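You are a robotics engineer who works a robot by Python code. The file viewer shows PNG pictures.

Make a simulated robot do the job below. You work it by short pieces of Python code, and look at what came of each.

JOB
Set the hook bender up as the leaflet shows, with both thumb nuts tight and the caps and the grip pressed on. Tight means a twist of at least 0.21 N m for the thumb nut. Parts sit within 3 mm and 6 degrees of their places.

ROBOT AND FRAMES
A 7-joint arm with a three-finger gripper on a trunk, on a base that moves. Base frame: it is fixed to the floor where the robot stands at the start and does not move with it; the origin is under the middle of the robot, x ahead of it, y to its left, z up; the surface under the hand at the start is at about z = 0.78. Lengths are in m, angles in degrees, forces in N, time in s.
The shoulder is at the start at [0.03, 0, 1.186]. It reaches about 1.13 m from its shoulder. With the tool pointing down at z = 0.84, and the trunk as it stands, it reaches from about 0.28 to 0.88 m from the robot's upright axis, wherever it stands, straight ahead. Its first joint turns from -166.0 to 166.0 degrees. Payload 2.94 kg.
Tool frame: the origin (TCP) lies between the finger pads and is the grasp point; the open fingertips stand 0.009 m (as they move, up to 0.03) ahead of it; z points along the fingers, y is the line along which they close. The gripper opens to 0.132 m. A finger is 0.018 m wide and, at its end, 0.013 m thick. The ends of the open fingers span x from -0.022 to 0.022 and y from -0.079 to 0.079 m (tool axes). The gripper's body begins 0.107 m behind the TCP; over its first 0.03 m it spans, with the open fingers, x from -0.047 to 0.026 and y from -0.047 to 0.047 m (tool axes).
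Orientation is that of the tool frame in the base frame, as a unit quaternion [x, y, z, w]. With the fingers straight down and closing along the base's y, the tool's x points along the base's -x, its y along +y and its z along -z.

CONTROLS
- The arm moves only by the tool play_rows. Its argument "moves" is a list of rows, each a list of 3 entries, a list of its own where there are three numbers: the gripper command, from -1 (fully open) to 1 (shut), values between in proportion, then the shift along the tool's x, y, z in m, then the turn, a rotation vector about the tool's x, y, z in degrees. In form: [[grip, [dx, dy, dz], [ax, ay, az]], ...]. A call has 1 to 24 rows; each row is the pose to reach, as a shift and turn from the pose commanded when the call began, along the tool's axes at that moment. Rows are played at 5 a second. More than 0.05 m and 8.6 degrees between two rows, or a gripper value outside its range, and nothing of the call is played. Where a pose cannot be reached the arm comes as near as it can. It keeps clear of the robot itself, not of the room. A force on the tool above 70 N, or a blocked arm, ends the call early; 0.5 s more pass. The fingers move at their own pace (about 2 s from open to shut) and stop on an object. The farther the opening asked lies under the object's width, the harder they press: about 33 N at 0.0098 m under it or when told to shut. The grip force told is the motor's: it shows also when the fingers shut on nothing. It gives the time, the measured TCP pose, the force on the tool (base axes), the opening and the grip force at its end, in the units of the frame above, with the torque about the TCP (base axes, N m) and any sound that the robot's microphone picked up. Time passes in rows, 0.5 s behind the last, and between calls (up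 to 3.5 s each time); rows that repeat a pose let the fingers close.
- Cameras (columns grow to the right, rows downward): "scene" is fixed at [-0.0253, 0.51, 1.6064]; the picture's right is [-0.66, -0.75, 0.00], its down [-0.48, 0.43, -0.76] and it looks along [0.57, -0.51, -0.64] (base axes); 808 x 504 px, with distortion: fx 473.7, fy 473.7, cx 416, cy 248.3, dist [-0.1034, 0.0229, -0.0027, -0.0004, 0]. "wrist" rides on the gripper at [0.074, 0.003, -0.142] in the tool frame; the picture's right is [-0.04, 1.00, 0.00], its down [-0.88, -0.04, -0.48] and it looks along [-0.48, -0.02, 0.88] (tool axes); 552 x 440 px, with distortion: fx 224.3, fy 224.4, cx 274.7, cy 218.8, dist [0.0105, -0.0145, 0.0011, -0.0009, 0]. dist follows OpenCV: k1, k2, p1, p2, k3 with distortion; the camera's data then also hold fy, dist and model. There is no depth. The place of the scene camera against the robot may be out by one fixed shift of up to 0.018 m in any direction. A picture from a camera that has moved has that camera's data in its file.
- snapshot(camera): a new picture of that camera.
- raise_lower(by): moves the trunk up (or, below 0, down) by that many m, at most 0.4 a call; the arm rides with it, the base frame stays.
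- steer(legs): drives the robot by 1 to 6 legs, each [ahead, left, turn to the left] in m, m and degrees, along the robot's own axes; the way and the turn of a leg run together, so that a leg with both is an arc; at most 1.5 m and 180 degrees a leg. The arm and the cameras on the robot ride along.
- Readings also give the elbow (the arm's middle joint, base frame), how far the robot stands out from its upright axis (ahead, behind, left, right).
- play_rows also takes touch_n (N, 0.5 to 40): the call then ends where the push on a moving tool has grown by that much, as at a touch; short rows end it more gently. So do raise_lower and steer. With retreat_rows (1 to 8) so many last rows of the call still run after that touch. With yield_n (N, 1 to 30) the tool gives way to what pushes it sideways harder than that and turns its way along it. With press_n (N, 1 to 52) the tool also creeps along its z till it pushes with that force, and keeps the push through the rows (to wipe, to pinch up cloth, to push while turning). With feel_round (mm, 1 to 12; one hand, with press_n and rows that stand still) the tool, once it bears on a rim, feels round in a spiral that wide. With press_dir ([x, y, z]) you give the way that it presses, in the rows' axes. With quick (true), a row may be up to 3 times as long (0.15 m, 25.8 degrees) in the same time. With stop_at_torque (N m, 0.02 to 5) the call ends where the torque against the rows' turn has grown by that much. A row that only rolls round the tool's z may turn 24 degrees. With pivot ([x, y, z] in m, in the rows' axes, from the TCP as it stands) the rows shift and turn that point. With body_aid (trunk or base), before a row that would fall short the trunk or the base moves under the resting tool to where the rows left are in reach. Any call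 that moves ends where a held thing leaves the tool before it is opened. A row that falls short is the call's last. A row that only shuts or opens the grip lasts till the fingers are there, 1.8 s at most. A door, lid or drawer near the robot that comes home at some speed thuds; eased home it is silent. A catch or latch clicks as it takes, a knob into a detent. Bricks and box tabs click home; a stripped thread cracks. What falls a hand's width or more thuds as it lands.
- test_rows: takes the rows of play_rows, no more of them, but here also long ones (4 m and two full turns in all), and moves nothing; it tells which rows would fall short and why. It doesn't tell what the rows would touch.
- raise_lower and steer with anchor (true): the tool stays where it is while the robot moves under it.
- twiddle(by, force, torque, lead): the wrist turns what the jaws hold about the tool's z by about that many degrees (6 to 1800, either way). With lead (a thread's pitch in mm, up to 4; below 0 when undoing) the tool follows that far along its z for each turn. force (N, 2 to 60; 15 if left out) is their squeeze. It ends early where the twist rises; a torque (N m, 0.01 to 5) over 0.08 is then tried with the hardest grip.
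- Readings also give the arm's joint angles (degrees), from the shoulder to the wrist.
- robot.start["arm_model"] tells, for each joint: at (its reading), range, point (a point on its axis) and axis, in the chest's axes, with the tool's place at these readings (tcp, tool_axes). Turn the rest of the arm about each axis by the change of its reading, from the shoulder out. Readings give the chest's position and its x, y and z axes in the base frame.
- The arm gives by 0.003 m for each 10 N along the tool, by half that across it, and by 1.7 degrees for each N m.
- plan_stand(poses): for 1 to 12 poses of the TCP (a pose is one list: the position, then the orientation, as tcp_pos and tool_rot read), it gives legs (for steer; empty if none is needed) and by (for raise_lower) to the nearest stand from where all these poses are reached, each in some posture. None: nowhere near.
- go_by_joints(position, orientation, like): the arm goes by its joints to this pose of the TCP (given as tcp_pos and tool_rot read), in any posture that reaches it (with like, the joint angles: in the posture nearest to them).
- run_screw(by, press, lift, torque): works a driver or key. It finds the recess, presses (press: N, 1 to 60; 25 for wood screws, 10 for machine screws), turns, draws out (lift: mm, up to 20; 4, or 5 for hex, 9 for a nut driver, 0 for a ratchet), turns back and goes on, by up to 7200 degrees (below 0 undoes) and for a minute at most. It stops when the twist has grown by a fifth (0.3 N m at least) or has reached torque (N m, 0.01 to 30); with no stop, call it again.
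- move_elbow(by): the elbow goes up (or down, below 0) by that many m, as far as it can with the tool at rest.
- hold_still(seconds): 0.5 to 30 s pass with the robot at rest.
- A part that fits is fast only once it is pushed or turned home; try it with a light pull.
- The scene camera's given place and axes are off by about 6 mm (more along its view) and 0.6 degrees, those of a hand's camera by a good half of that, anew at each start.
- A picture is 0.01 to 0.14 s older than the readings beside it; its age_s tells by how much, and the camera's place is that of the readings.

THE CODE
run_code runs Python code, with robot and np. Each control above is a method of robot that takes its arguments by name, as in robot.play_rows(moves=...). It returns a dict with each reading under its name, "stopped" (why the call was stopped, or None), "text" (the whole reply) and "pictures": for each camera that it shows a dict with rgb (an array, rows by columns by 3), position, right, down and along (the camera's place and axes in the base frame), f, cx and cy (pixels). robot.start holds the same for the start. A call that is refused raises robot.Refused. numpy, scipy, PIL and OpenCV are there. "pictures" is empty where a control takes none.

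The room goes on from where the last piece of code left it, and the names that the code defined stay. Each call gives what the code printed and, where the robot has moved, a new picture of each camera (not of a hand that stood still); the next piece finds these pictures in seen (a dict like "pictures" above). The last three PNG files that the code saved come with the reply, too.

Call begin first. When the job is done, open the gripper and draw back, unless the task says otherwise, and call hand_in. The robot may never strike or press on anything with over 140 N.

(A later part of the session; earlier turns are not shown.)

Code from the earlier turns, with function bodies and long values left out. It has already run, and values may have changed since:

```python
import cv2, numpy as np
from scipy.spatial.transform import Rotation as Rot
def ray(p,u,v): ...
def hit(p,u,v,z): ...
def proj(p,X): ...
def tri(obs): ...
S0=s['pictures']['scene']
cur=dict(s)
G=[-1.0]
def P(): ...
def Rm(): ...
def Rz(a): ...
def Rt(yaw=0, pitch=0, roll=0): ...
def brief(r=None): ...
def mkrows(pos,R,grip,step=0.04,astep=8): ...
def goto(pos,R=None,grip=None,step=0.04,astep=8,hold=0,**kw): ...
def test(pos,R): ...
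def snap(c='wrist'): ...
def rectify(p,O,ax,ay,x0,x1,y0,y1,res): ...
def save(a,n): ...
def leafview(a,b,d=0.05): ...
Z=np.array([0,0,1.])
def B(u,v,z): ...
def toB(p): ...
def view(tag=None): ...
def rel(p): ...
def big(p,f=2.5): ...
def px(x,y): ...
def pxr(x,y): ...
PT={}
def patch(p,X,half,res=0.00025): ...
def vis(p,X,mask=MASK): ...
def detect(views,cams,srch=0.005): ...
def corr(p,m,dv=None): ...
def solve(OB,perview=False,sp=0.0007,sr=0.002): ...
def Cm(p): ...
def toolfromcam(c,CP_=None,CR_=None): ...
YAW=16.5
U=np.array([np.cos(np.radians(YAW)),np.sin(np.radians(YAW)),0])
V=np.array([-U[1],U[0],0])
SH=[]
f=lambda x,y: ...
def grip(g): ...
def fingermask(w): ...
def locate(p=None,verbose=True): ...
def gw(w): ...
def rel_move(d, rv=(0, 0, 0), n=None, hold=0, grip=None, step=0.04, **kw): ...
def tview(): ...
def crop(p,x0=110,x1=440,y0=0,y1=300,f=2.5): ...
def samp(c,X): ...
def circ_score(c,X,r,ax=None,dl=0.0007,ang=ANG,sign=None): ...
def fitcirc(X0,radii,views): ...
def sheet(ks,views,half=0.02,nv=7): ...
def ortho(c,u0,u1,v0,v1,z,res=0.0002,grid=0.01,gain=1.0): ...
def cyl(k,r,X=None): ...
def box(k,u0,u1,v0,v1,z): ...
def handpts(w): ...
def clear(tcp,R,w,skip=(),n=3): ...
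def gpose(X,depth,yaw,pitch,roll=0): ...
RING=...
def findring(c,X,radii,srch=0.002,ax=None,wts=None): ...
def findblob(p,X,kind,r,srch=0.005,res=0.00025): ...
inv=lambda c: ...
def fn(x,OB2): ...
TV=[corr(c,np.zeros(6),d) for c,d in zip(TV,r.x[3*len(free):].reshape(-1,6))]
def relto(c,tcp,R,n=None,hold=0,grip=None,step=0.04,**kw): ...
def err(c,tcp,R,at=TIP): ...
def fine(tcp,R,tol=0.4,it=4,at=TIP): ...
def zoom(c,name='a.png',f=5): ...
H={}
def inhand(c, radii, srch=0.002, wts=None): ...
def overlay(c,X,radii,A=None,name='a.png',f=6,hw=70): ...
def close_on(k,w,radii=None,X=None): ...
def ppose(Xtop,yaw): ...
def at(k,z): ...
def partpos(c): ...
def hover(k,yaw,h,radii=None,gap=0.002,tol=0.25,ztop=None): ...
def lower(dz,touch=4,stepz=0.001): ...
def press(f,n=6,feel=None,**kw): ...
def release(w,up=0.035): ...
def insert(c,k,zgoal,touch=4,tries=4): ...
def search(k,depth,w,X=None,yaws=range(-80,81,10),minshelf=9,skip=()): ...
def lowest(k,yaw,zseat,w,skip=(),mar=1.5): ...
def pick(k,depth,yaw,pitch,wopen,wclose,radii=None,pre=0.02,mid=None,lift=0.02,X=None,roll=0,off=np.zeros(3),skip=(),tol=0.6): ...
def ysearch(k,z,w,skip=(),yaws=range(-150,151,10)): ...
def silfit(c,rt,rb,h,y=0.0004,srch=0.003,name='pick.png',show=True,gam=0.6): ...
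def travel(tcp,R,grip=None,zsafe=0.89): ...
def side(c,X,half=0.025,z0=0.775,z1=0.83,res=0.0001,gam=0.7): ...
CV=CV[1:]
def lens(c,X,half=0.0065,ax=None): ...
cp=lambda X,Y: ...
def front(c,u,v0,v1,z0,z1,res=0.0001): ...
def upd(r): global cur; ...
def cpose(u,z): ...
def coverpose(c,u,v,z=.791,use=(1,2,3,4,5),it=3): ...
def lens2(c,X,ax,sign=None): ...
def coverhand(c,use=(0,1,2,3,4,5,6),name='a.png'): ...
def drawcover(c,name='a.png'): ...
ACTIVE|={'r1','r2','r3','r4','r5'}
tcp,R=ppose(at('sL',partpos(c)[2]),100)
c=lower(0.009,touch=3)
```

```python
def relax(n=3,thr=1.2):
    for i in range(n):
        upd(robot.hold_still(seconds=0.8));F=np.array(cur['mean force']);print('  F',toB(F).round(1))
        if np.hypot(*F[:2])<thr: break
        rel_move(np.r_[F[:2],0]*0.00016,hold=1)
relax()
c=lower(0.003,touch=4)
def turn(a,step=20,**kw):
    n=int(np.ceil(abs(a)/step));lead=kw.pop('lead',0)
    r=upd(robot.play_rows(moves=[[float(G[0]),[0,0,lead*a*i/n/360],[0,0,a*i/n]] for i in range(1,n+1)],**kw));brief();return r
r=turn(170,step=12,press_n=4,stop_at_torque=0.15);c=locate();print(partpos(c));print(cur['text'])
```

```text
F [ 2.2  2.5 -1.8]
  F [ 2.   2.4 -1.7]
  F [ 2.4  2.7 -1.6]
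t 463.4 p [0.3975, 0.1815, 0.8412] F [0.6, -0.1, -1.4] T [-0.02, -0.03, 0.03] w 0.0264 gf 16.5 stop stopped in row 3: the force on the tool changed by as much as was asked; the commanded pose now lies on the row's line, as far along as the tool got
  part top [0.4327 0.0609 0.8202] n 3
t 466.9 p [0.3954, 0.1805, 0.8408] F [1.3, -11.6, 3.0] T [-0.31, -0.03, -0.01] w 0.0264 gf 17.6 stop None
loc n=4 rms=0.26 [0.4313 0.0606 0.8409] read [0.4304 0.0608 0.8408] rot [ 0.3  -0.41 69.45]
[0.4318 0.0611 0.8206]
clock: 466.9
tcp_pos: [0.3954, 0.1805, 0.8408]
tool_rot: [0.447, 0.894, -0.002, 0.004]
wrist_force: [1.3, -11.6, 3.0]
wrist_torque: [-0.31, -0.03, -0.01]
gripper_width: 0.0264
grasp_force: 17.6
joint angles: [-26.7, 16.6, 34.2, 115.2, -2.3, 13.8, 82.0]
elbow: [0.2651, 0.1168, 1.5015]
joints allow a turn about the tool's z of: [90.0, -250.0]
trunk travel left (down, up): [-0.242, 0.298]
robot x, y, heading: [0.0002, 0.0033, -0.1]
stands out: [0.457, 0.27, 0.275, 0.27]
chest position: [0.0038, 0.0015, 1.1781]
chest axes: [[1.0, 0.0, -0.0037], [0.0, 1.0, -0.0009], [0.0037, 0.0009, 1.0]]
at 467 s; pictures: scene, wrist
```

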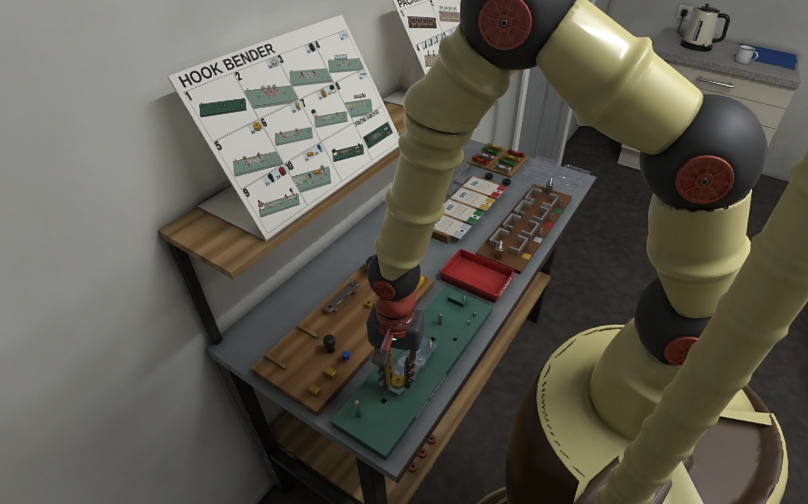

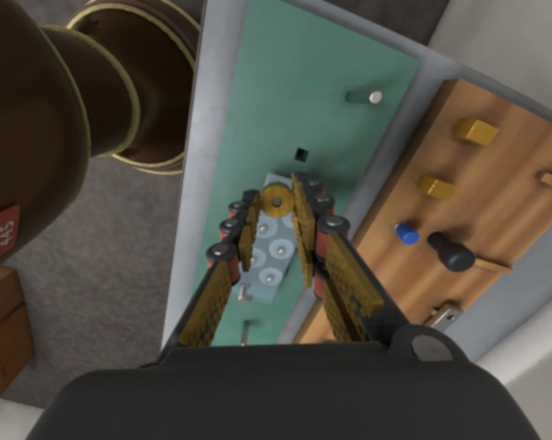

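```python
rel_move(np.array([0.0001,-0.0012,0.0005]),hold=2);brief();c=locate()
r=upd(robot.twiddle(by=1440,force=15,torque=0.30,lead=1.25));print(r['text'])
c=locate();zoom(c)
```

```text
t 467.6 p [0.3954, 0.1805, 0.8408] F [-0.1, -7.0, 3.0] T [-0.2, -0.08, -0.03] w 0.0264 gf 17.0 stop None
loc n=3 rms=0.24 [0.431  0.0607 0.8407] read [0.4304 0.0608 0.8408] rot [ 0.16 -0.47 69.61]
clock: 535.4
tcp_pos: [0.3963, 0.1807, 0.8384]
tool_rot: [0.884, 0.467, -0.006, -0.002]
wrist_force: [-0.3, -0.2, 0.8]
mean force: [-0.37, -0.31, -0.17]
wrist_torque: [0.02, 0.01, 0.01]
gripper_width: 0.0396
grasp_force: 0.0
joint angles: [-26.1, 9.7, 45.8, 107.3, 0.6, 17.7, 149.8]
elbow: [0.2504, 0.1083, 1.4911]
trunk travel left (down, up): [-0.242, 0.298]
robot x, y, heading: [0.0002, 0.0033, -0.1]
stands out: [0.465, 0.27, 0.278, 0.27]
chest position: [0.0056, 0.0029, 1.1768]
chest axes: [[1.0, 0.0, -0.0036], [0.0, 1.0, -0.0024], [0.0036, 0.0024, 1.0]]
fingers rolled: 1150.0
strokes: 7
loc n=4 rms=0.16 [0.4318 0.061  0.8383] read [0.4313 0.0607 0.8384] rot [  1.01   0.44 140.77]
at 535 s; pictures: scene, wrist, a.png
```

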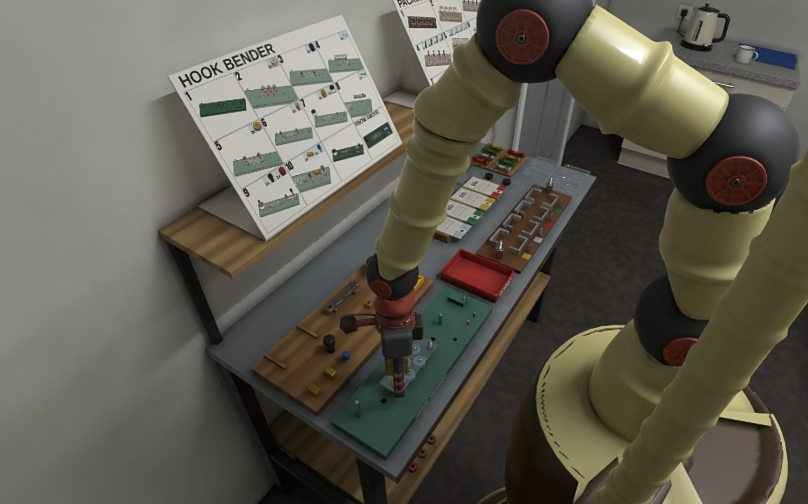

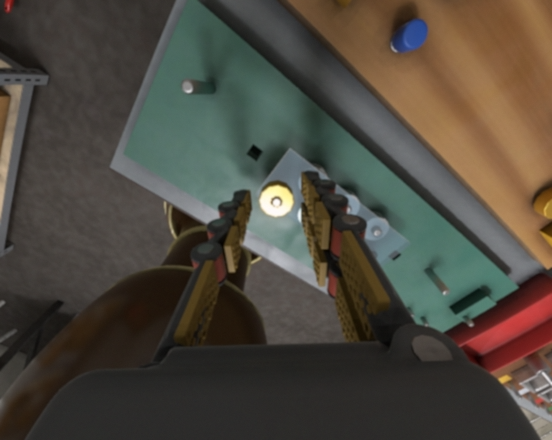

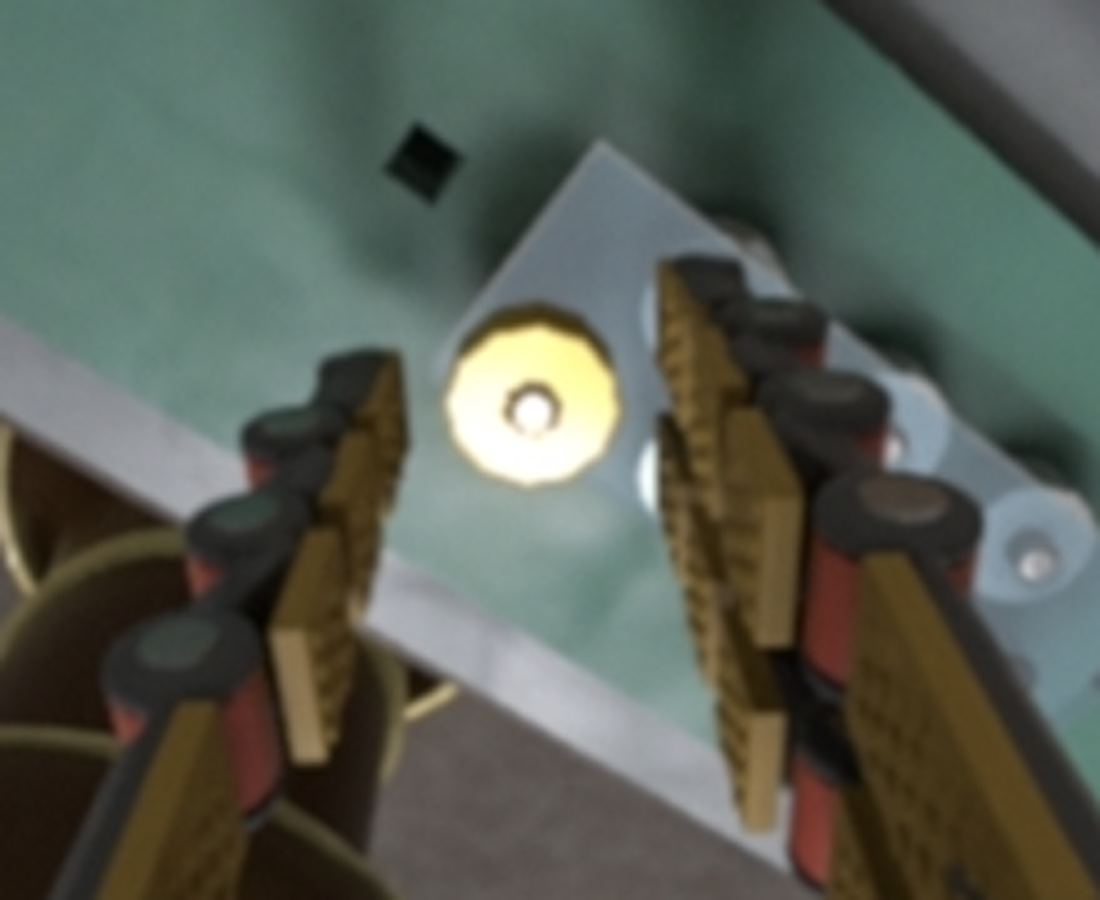

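```python
G[0]=gw(0.0396)
r=upd(robot.twiddle(by=1080,force=15,torque=0.30,lead=1.25));print(r['text'])
c=locate();zoom(c)
```

```text
clock: 561.7
tcp_pos: [0.3968, 0.1833, 0.8373]
tool_rot: [0.785, 0.62, -0.003, -0.006]
wrist_force: [0.6, -0.2, 0.5]
mean force: [-0.22, -0.13, -0.48]
wrist_torque: [-0.01, 0.0, -0.03]
gripper_width: 0.0396
grasp_force: 0.0
joint angles: [-26.1, 10.1, 45.2, 107.6, 1.8, 17.2, 127.7]
elbow: [0.2541, 0.1108, 1.4906]
trunk travel left (down, up): [-0.242, 0.298]
robot x, y, heading: [0.0002, 0.0033, -0.1]
stands out: [0.462, 0.27, 0.278, 0.27]
chest position: [0.0056, 0.0029, 1.1768]
chest axes: [[1.0, 0.0, -0.0036], [0.0, 1.0, -0.0024], [0.0036, 0.0024, 1.0]]
fingers rolled: 140.0
strokes: 3
stopped: it turns too hard, or the strokes slip, at about 0.26 N m
loc n=6 rms=0.13 [0.4334 0.0628 0.8381] read [0.4325 0.0631 0.8373] rot [  0.18   0.74 119.88]
at 562 s; pictures: scene, wrist, a.png
```

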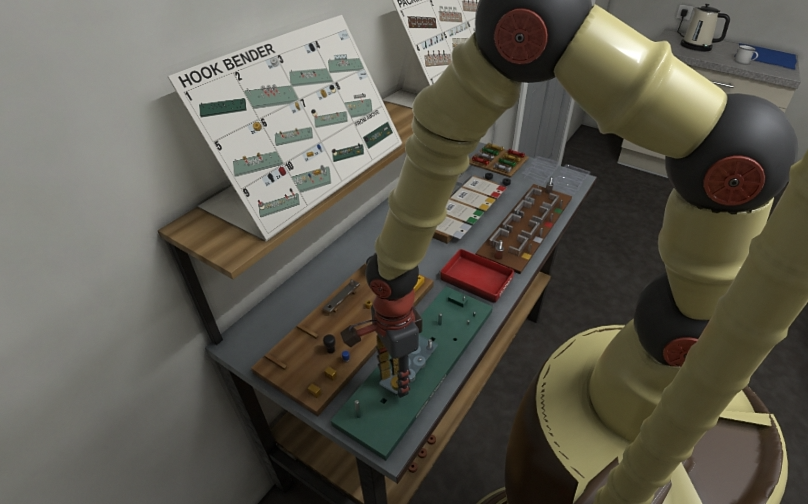

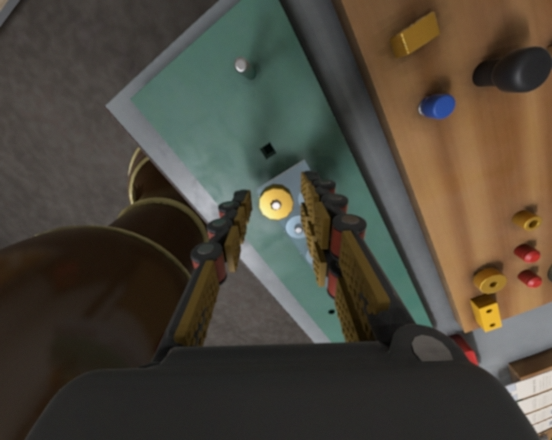

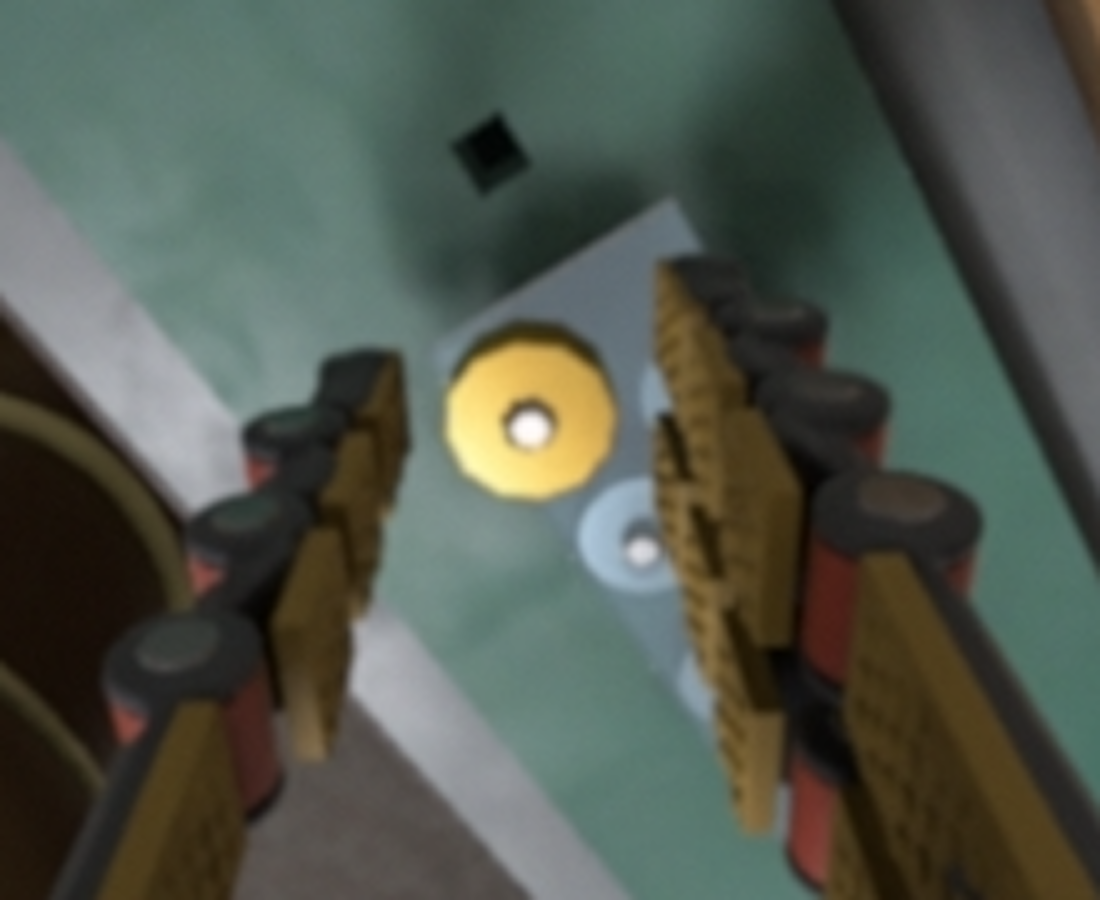

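```python
rel_move(Z*0.035,n=4);cyl('NA_',.0142,at('sL',.817))
goto(B(0.46,0.0,0.89),Rt(YAW-50))
search('NB',.010,.038)
c=pick('NB',.010,30,0,.038,.020,RING['NB'])
if c is not None:
    c=hover('sR',40,.016,None,tol=0.3)
    c=insert(c,'sR',0.825,touch=3,tries=2);overlay(c,c['t']+c['R']@H['p'],RING['NA'],c['R']@H['R'])
```

```text
NB (30, np.float64(0.0), ([(8.0, 'capB'), (8.2, 'Y')], 'floor', 5.8, 'shelf', 43.6))
NB (60, np.float64(0.0), ([(5.5, 'capB'), (16.3, 'capA')], 'floor', 5.8, 'shelf', 43.6))
NB (50, np.float64(0.0), ([(5.2, 'capB'), (17.0, 'Y')], 'floor', 5.8, 'shelf', 43.6))
NB (80, np.float64(0.0), ([(4.9, 'capA'), (6.4, 'capB')], 'floor', 5.8, 'shelf', 43.6))
NB ([(8.0, 'capB'), (8.2, 'Y'), (27.2, 'capA')], 'floor', 5.8, 'shelf', 43.6)
  n 6 err mm [-1.8   0.59  0.49] deg [ 0.19 -0.11 -0.02]
  n 7 err mm [ 0.4   0.1  -0.55] deg [ 0.3  -0.15  0.05]
  n 7 err mm [ 0.49 -0.01  0.04] deg [-0.12  0.33  0.04]
  at grasp (array([-0.1831, -0.5535, -0.1095]), array([-0.1315, -0.357 ,  0.0005]))
t 574.6 p [0.5963, 0.0168, 0.817] F [0.0, -0.6, -0.9] T [0.01, 0.0, 0.03] w 0.026 gf 18.7 stop None
loc n=5 rms=0.16 [ 0.5763 -0.1538  0.8161] read [ 0.5765 -0.1533  0.817 ] rot [  0.33  -0.16 -29.99]
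  expected mm [-0.24  0.54 19.93]
  in hand mm [-0.48  0.9  19.93] score 12.4
t 576.0 p [0.596, 0.0171, 0.836] F [0.4, -0.4, -1.3] T [0.01, -0.01, 0.0] w 0.026 gf 18.0 stop None
  in hand mm [-0.58  0.8  19.93] score 11.8
  n 7 err mm [-0.03  0.23 -0.55] deg [ 0.1  -0.32  0.32]
t 581.7 p [0.4312, 0.0676, 0.8541] F [-0.2, 0.6, 0.0] T [0.04, -0.01, 0.01] w 0.026 gf 18.2 stop stopped in row 3: the force on the tool changed by as much as was asked; the commanded pose now lies on the row's line, as far along as the tool got
  part top [ 0.4319 -0.0579  0.8348] n 8
t 584.5 p [0.4309, 0.0653, 0.8448] F [0.1, -0.8, -0.8] T [-0.03, 0.0, 0.05] w 0.026 gf 18.3 stop stopped in row 9: the force on the tool changed by as much as was asked; the commanded pose now lies on the row's line, as far along as the tool got
  part top [ 0.432  -0.0584  0.8272] n 8
at 585 s; pictures: scene, wrist, pick.png, a.png
```

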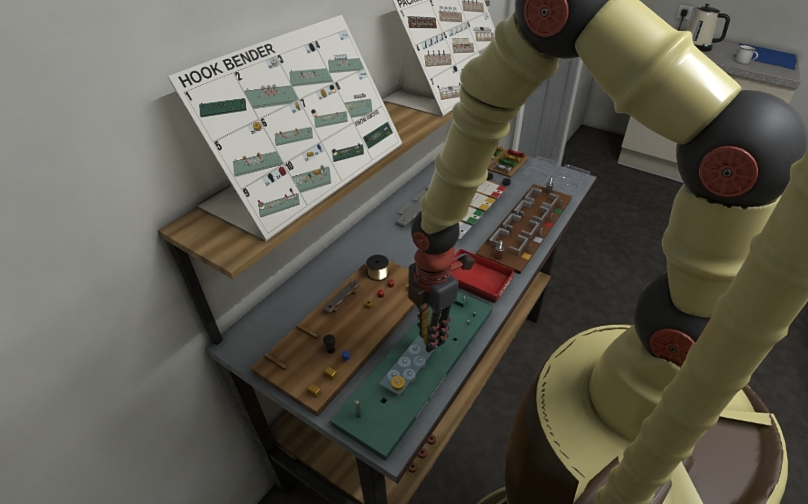

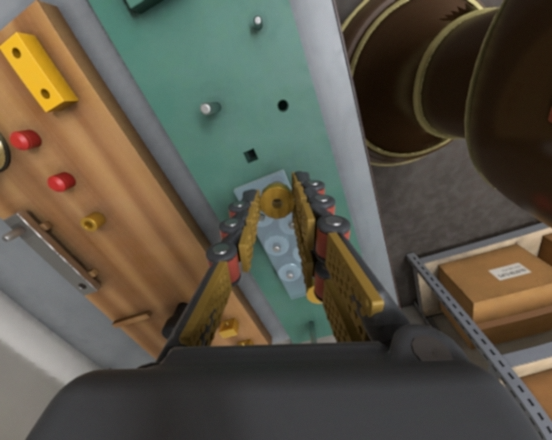

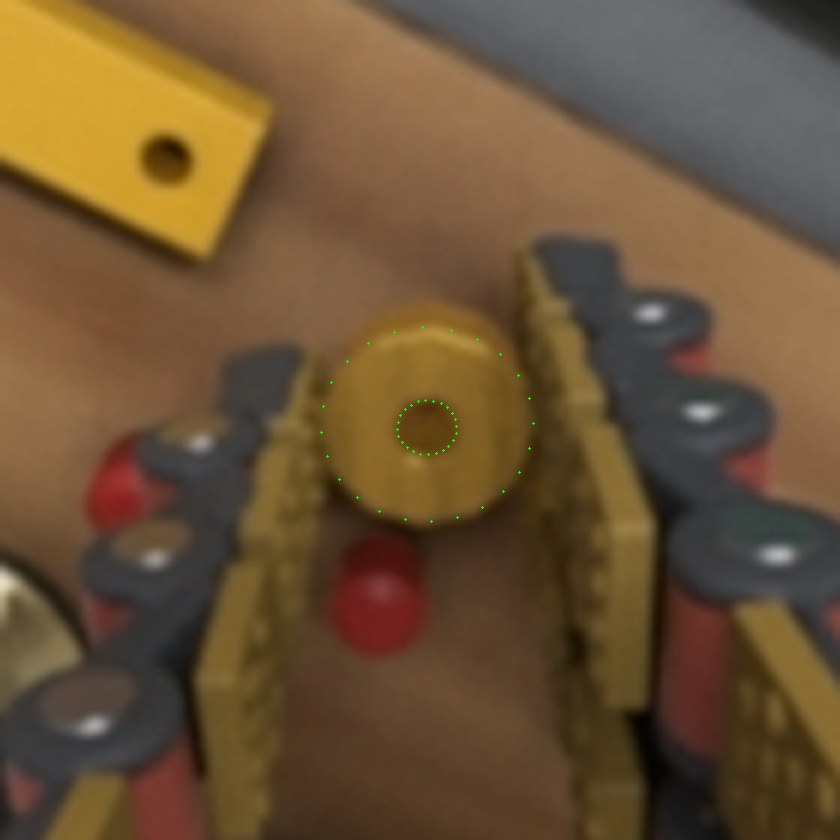

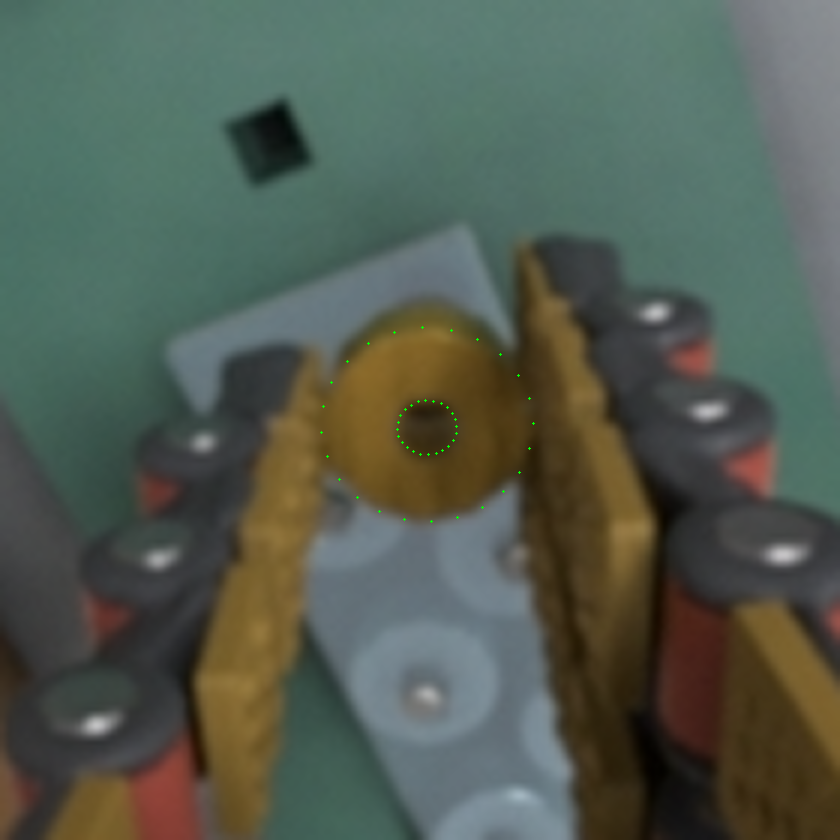

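```python
c=insert(c,'sR',0.8195,touch=4,tries=3)
print(partpos(c))
if partpos(c)[2]<0.8225:
    r=turn(150,step=12,press_n=4,stop_at_torque=0.15,pivot=[float(H['p'][0]),float(H['p'][1]),0.02]);c=locate();print(partpos(c))
    r=upd(robot.twiddle(by=1440,force=15,torque=0.30,lead=1.25));print(r['text'][-260:]);G[0]=gw(cur['gripper_width'])
c=locate();zoom(c)
```

```text
t 586.6 p [0.4308, 0.066, 0.841] F [-0.9, -2.0, 0.3] T [-0.01, 0.05, -0.02] w 0.0266 gf 18.1 stop stopped in row 8: the force on the tool changed by as much as was asked; the commanded pose now lies on the row's line, as far along as the tool got
  part top [ 0.4318 -0.0589  0.8215] n 7
t 588.4 p [0.4308, 0.0659, 0.841] F [-2.4, -0.8, -1.0] T [-0.04, 0.04, 0.0] w 0.0266 gf 18.2 stop stopped in row 4: the force on the tool changed by as much as was asked; the commanded pose now lies on the row's line, as far along as the tool got
  part top [ 0.4319 -0.0589  0.8216] n 7
t 589.9 p [0.4308, 0.0659, 0.841] F [-0.7, -0.1, -1.4] T [0.01, 0.02, -0.02] w 0.0261 gf 18.3 stop stopped in row 3: the force on the tool changed by as much as was asked; the commanded pose now lies on the row's line, as far along as the tool got
  part top [ 0.4318 -0.0589  0.8216] n 7
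[ 0.4318 -0.0589  0.8216]
t 592.9 p [0.4293, 0.0665, 0.8401] F [1.0, -1.3, 0.6] T [-0.1, 0.06, 0.02] w 0.0261 gf 18.3 stop None
loc n=4 rms=0.14 [ 0.431  -0.0582  0.84  ] read [ 0.4305 -0.0582  0.8401] rot [-0.31 -0.74 79.49]
[ 0.4321 -0.0587  0.8201]
wn, up): [-0.242, 0.298]
robot x, y, heading: [0.0002, 0.0033, -0.1]
stands out: [0.513, 0.27, 0.276, 0.27]
chest position: [0.0042, 0.0014, 1.1775]
chest axes: [[1.0, 0.0, -0.0038], [0.0, 1.0, -0.0015], [0.0038, 0.0015, 1.0]]
fingers rolled: 1160.0
strokes: 7
loc n=6 rms=0.17 [ 0.4317 -0.0596  0.8361] read [ 0.4301 -0.0602  0.8358] rot [ -0.67  -0.83 160.46]
at 660 s; pictures: scene, wrist, a.png
```

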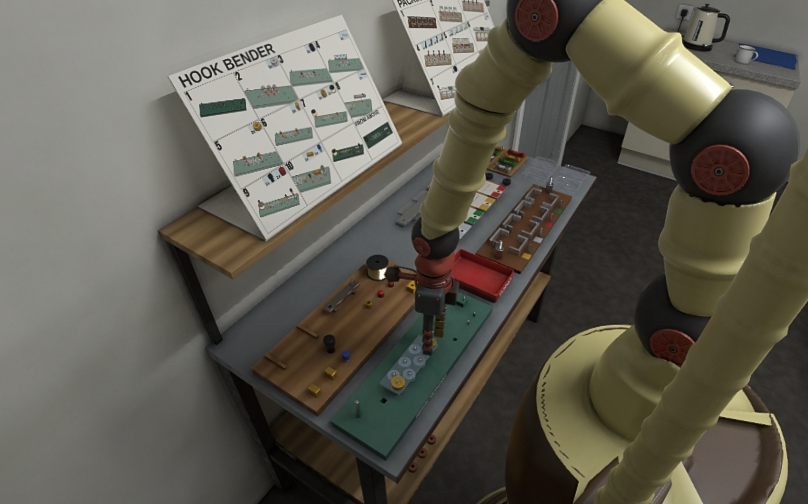

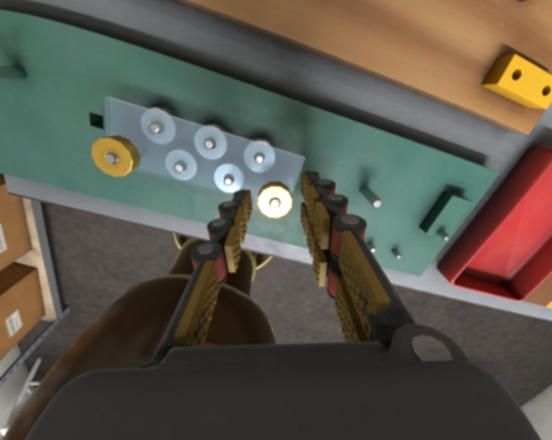

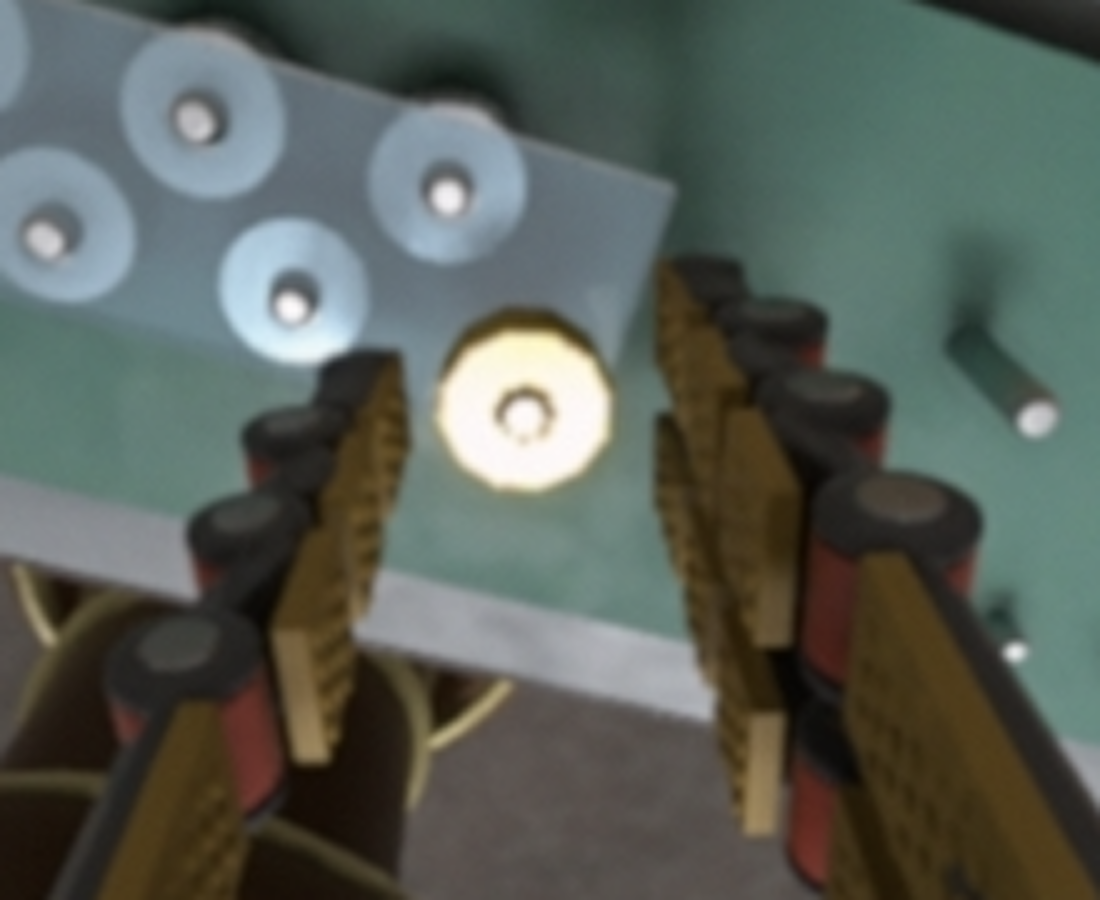

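```python
r=upd(robot.twiddle(by=1080,force=15,torque=0.30,lead=1.25));print(r['text'][-160:]);G[0]=gw(cur['gripper_width'])
c=locate();zoom(c);print(cur['joint angles'])
```

```text
[[1.0, 0.0, -0.0039], [0.0, 1.0, -0.0015], [0.0039, 0.0015, 1.0]]
fingers rolled: 214.0
strokes: 4
stopped: the twist at the wrist rose to the torque asked for
loc n=7 rms=0.11 [ 0.4295 -0.0582  0.8346] read [ 0.4295 -0.0579  0.8341] rot [ 0.4  -0.45 28.08]
[-9.6, 10.3, 44.8, 109.4, -1.5, 14.9, 22.7]
at 696 s; pictures: scene, wrist, a.png
```

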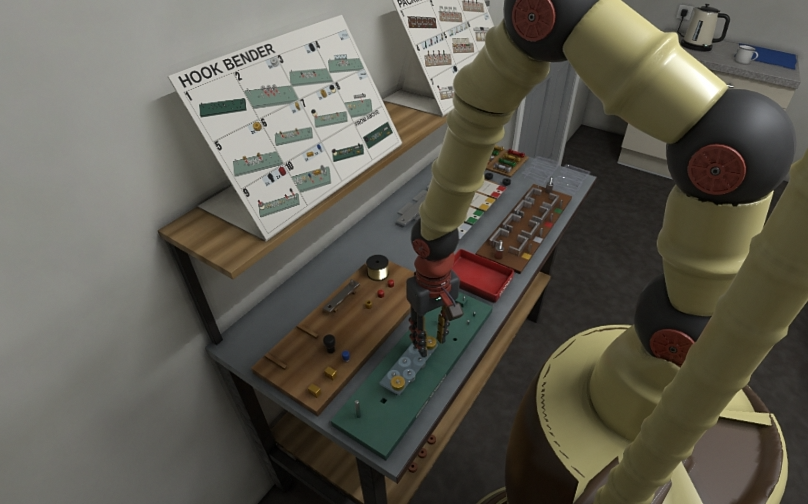

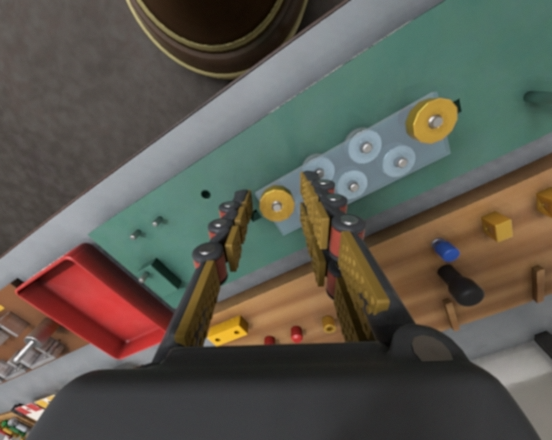

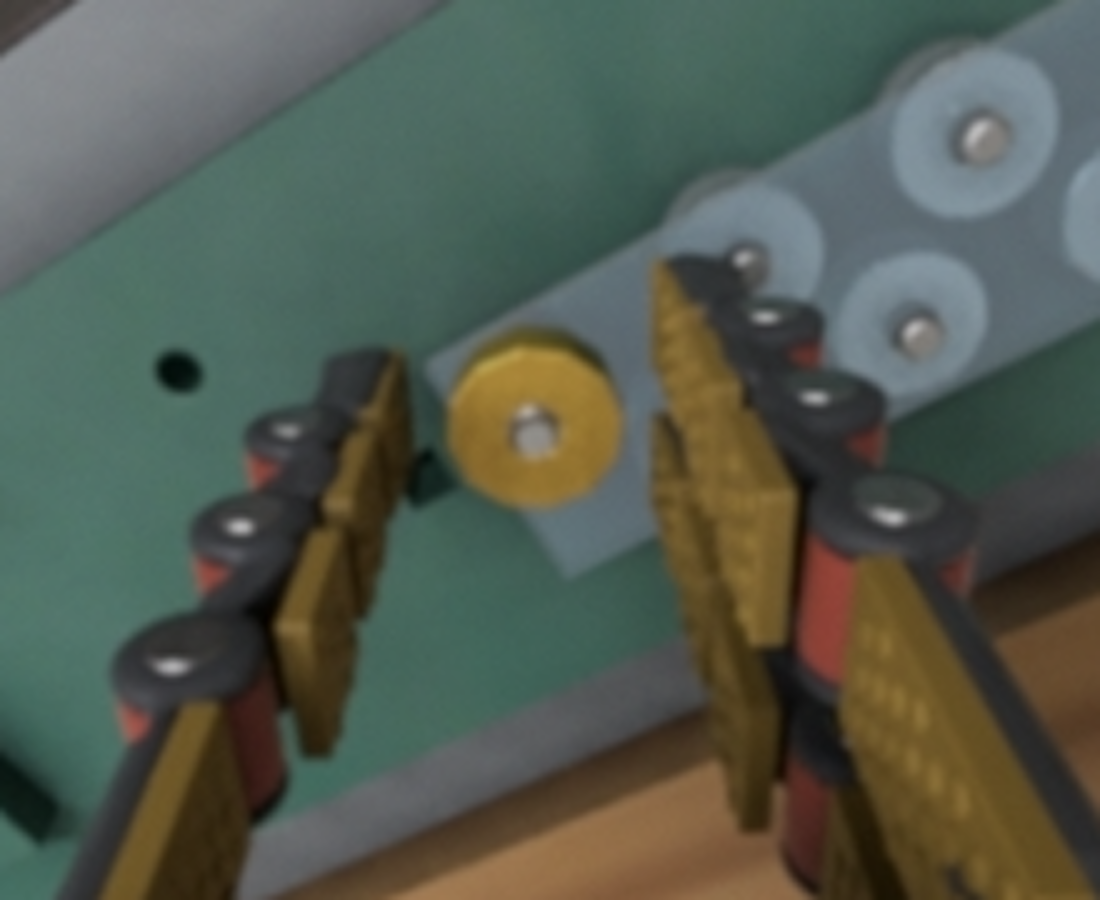

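```python
def nutangle(c,X):
    an=np.radians(np.arange(0,360,2.));rs=np.arange(.0125,.0155,.00005);D=np.cos(an)[:,None]*U+np.sin(an)[:,None]*V
    d=c['position']-X;d[2]=0;far=(D@d)/np.linalg.norm(d)<0.1
    Q=X+rs[None,:,None]*D[:,None,:];I=samp(c,Q.reshape(-1,3)).reshape(len(an),len(rs),3);f=I[...,0]-I[...,2]
    f=(f-f[:,-5:].mean(1,keepdims=True))/(f[:,:5].mean(1,keepdims=True)-f[:,-5:].mean(1,keepdims=True));r=f.sum(1)*.00005+.0125
    A=np.c_[np.ones_like(an),np.cos(an),np.sin(an),np.cos(2*an),np.sin(2*an),np.cos(12*an),np.sin(12*an)][far]
    k=np.linalg.lstsq(A,r[far],rcond=None)[0];return (np.degrees(np.arctan2(k[6],k[5]))/12)%30,np.hypot(k[5],k[6])*1e3
def torque(n=4):
    T=[];F=[]
    for i in range(n): upd(robot.hold_still(seconds=0.5));T.append(cur['wrist_torque']);F.append(cur['mean force'])
    return np.mean(T,0),np.mean(F,0)
def checknut(k,target=0.29):
    X=at(k,.817);tcp,R=gpose(X,.0115,0,0);travel(tcp+0.02*Z,R,grip=gw(.04),zsafe=0.87)
    c=locate();a0,amp=nutangle(c,X);print('corner angle',a0,amp)
    yaw=(a0+15+15)%30-15   # a flat faces the closing line
    tcp,R=gpose(X,.0115,yaw+2,0);relto(c,tcp,R,n=5,hold=2,touch_n=5);c=fine(tcp,R,tol=0.4,it=3)
    T0,F0=torque();print('zero',T0)
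    grip(1.0);T,F=torque(2);print('closed',cur['gripper_width'],cur['grasp_force'],T,F)
    tot=0
    for i in range(16):
        upd(robot.play_rows(moves=[[1.0,[0,0,0],[0,0,1.5]]]*2));tot+=1.5
        T,F=torque(3);print(tot,'Tz',round(T[2]-T0[2],3),'F',F.round(1))
        if T[2]-T0[2]>=target: break
    grip(gw(.04));upd(robot.hold_still(seconds=0.6));rel_move(0.02*Z,n=3,hold=1);c=locate();a1,amp=nutangle(c,X);print('corner angle after',a1,amp);return c
c=checknut('sR');zoom(c)
```

```text
loc n=9 rms=0.15 [ 0.4322 -0.0585  0.8555] read [ 0.4326 -0.0572  0.8552] rot [-0.16 -0.07 -0.09]
corner angle 10.254681592950593 0.023759680616850704
  n 8 err mm [ 0.78  1.15 -1.01] deg [-0.18  0.37 -0.27]
  n 7 err mm [0.31 0.8  0.59] deg [0.17 0.13 0.23]
  n 8 err mm [-0.21 -0.69 -0.25] deg [-0.22 -0.19  0.23]
  n 8 err mm [-0.08  0.37 -0.27] deg [ 0.09 -0.52 -0.26]
zero [ 0.     -0.015   0.0075]
closed 0.0261 33.1 [-0.055  0.    -0.005] [ 0.82 -4.24  0.31]
1.5 Tz 0.092 F [ 1.5 -3.8 -0. ]
3.0 Tz 0.109 F [ 1.2 -3.9  0.1]
4.5 Tz 0.099 F [ 1.4 -3.7 -0.1]
6.0 Tz 0.103 F [ 1.2 -4.  -0. ]
7.5 Tz 0.109 F [-0.5 -1.3 -0.1]
9.0 Tz 0.096 F [-1.3 -0.6 -0.1]
10.5 Tz 0.099 F [-1.2 -0.2  0. ]
12.0 Tz 0.119 F [ 0.   3.1 -0.3]
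13.5 Tz 0.083 F [-1.  -0.7  0.2]
15.0 Tz 0.116 F [-1.1 -0.1 -0. ]
16.5 Tz 0.106 F [-1.4  0.1  0.2]
18.0 Tz 0.093 F [-1.7 -0.1  0. ]
19.5 Tz 0.129 F [-3.2  2.5  0. ]
21.0 Tz 0.099 F [-2.   0.4  0.2]
22.5 Tz 0.073 F [-2.1  0.1  0.1]
24.0 Tz 0.119 F [-3.9  3.  -0.1]
loc n=7 rms=0.07 [ 0.4314 -0.059   0.8556] read [ 0.4305 -0.0599  0.8552] rot [-0.21 -0.39 27.2 ]
corner angle after 5.5538889053848175 0.03245752455536807
at 744 s; pictures: scene, wrist, a.png
```

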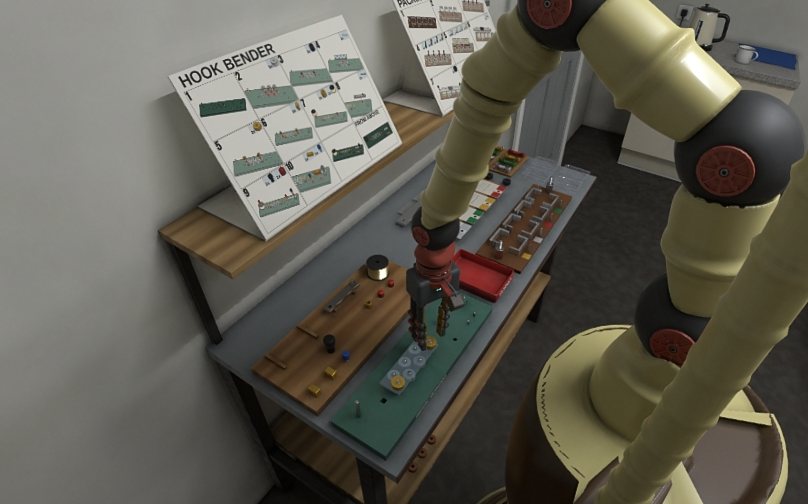

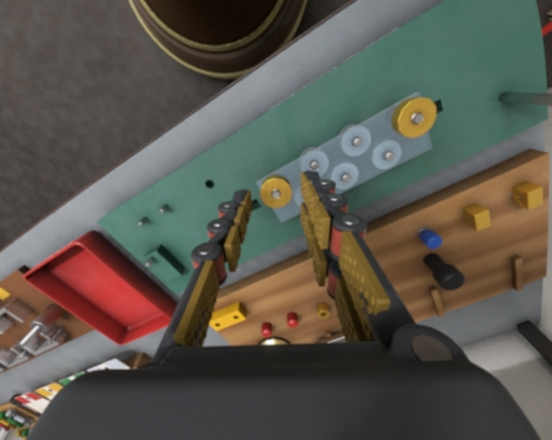

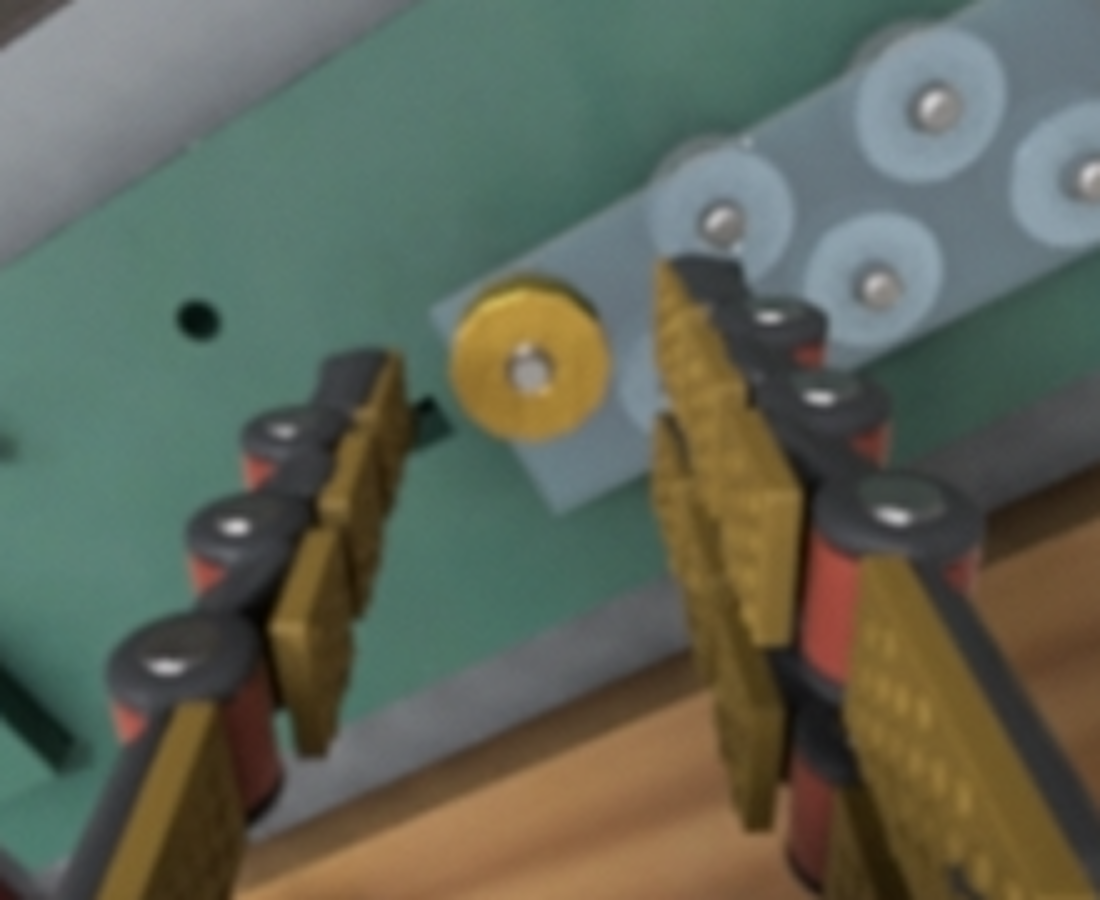

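```python
def nutprof(c,X):
    an=np.radians(np.arange(0,360,2.));rs=np.arange(.0115,.0165,.00005);D=np.cos(an)[:,None]*U+np.sin(an)[:,None]*V
    d=c['position']-X;d[2]=0;far=(D@d)/np.linalg.norm(d)<0.1
    Q=X+rs[None,:,None]*D[:,None,:];I=samp(c,Q.reshape(-1,3)).reshape(len(an),len(rs),3);f=I[...,0]-I[...,2]
    f=(f-f[:,-5:].mean(1,keepdims=True))/(f[:,:5].mean(1,keepdims=True)-f[:,-5:].mean(1,keepdims=True));r=f.sum(1)*.00005+.0115
    out=[]
    for N in range(8,21):
        A=np.c_[np.ones_like(an),np.cos(an),np.sin(an),np.cos(2*an),np.sin(2*an),np.cos(N*an),np.sin(N*an)][far]
        k=np.linalg.lstsq(A,r[far],rcond=None)[0];out.append((N,round(np.hypot(k[5],k[6])*1e3,3),round((np.degrees(np.arctan2(k[6],k[5]))/N)%(360/N),1)))
    return out
print(sorted(nutprof(TV[4],PT['NA']),key=lambda o:-o[1])[:3]);print(sorted(nutprof(TV[7],PT['NB']),key=lambda o:-o[1])[:3])
print(sorted(nutprof(c,at('sR',.817)),key=lambda o:-o[1])[:3]);print(sorted(nutprof(c,at('sL',.817)),key=lambda o:-o[1])[:3])
ims=[np.clip(patch(q,X,0.02,0.00008)[0],0,255).astype(np.uint8) for q,X in((TV[5],PT['NA']),(c,at('sR',.817)),(c,at('sL',.817)))]
save(np.hstack(ims),'a.png')
```

```text
[(12, np.float64(0.049), np.float64(24.4)), (13, np.float64(0.044), np.float64(22.8)), (15, np.float64(0.025), np.float64(8.3))]
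[(12, np.float64(0.047), np.float64(25.5)), (13, np.float64(0.034), np.float64(26.6)), (11, np.float64(0.028), np.float64(24.5))]
[(12, np.float64(0.074), np.float64(5.7)), (13, np.float64(0.048), np.float64(2.9)), (11, np.float64(0.046), np.float64(9.0))]
[(12, np.float64(0.1), np.float64(5.4)), (11, np.float64(0.077), np.float64(1.2)), (13, np.float64(0.048), np.float64(7.9))]
at 744 s; pictures: a.png
```

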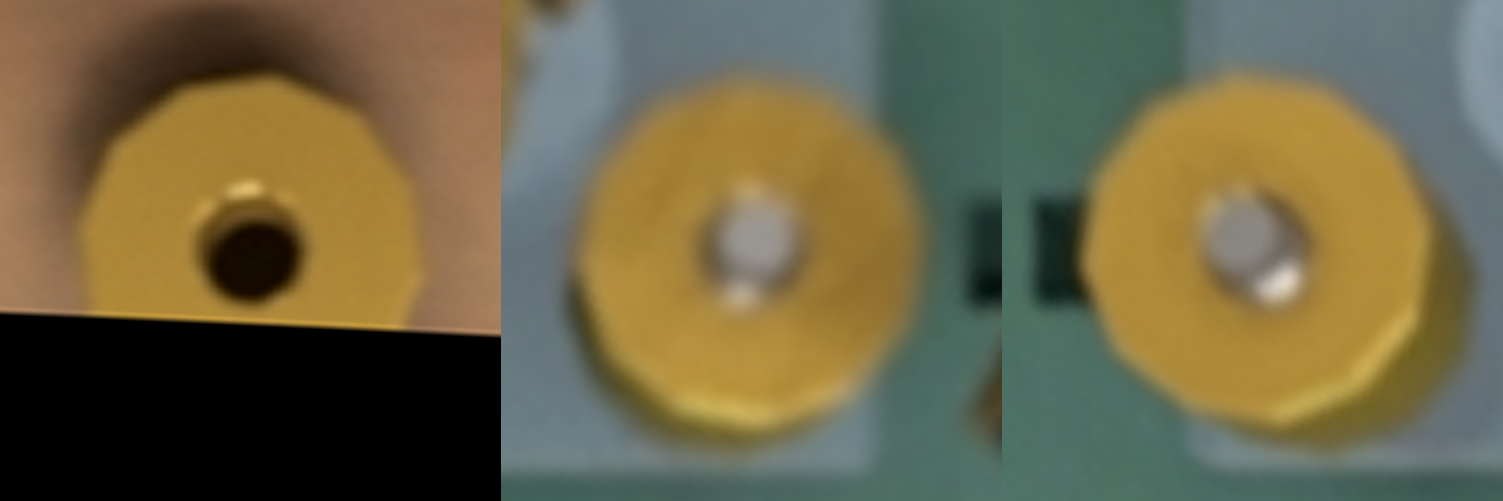

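```python
def nutlook(k):
    X=at(k,.817);b=toB(X);travel(B(b[0]+0.075,b[1],0.858),Rt(YAW),zsafe=0.865,grip=gw(0.045));c=locate(verbose=False)
    Q,sc=findring(c,X,(.0139,));o=[p for p in nutprof(c,Q) if p[0]==12][0];print('facet phase',o[2],'amp',o[1]);return np.clip(patch(c,Q,0.02,0.00008)[0],0,255).astype(np.uint8),o[2]
def twist(k,a0,tq=0.28,step=3,n=14):
    X=at(k,.817);yaw=(a0+30)%30-15
    tcp,R=gpose(X,.012,yaw,0);travel(tcp+0.015*Z,R,grip=gw(.04),zsafe=0.862);c=locate(verbose=False)
    relto(c,tcp,R,n=5,hold=2,touch_n=5);c=fine(tcp,R,tol=0.5,it=2)
    grip(1.0);upd(robot.hold_still(seconds=0.5));brief();c0=locate(verbose=False)
    r=turn(step*n,step=step,stop_at_torque=tq);c1=locate(verbose=False)
    print('hand turned',np.round(Rot.from_matrix(c0['R'].T@c1['R']).as_rotvec(degrees=True),1))
    grip(gw(.04));upd(robot.hold_still(seconds=0.6));rel_move(0.025*Z,n=3)
i0,a0=nutlook('sR');twist('sR',a0);i1,a1=nutlook('sR');save(np.hstack([i0,i1]),'a.png')
```

```text
facet phase 4.7 amp 0.121
  n 6 err mm [0.89 1.04 0.28] deg [-0.31 -0.17  0.36]
  n 7 err mm [0.36 0.68 0.25] deg [ 0.34 -0.09 -0.1 ]
  n 6 err mm [-0.41 -0.74  0.1 ] deg [-0.15  0.26 -0.14]
t 755.6 p [0.4309, 0.0661, 0.8345] F [-1.5, -0.7, 1.2] T [0.01, 0.03, 0.03] w 0.0259 gf 32.5 stop None
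t 758.9 p [0.4292, 0.0668, 0.8343] F [-0.4, 3.9, 0.4] T [0.04, 0.04, -0.08] w 0.0255 gf 33.3 stop stopped in row 9: the torque grew by the amount asked; the commanded pose is now the measured one
hand turned [-0.4  0.3 22.4]
facet phase 3.5 amp 0.112
at 764 s; pictures: scene, wrist, a.png
```

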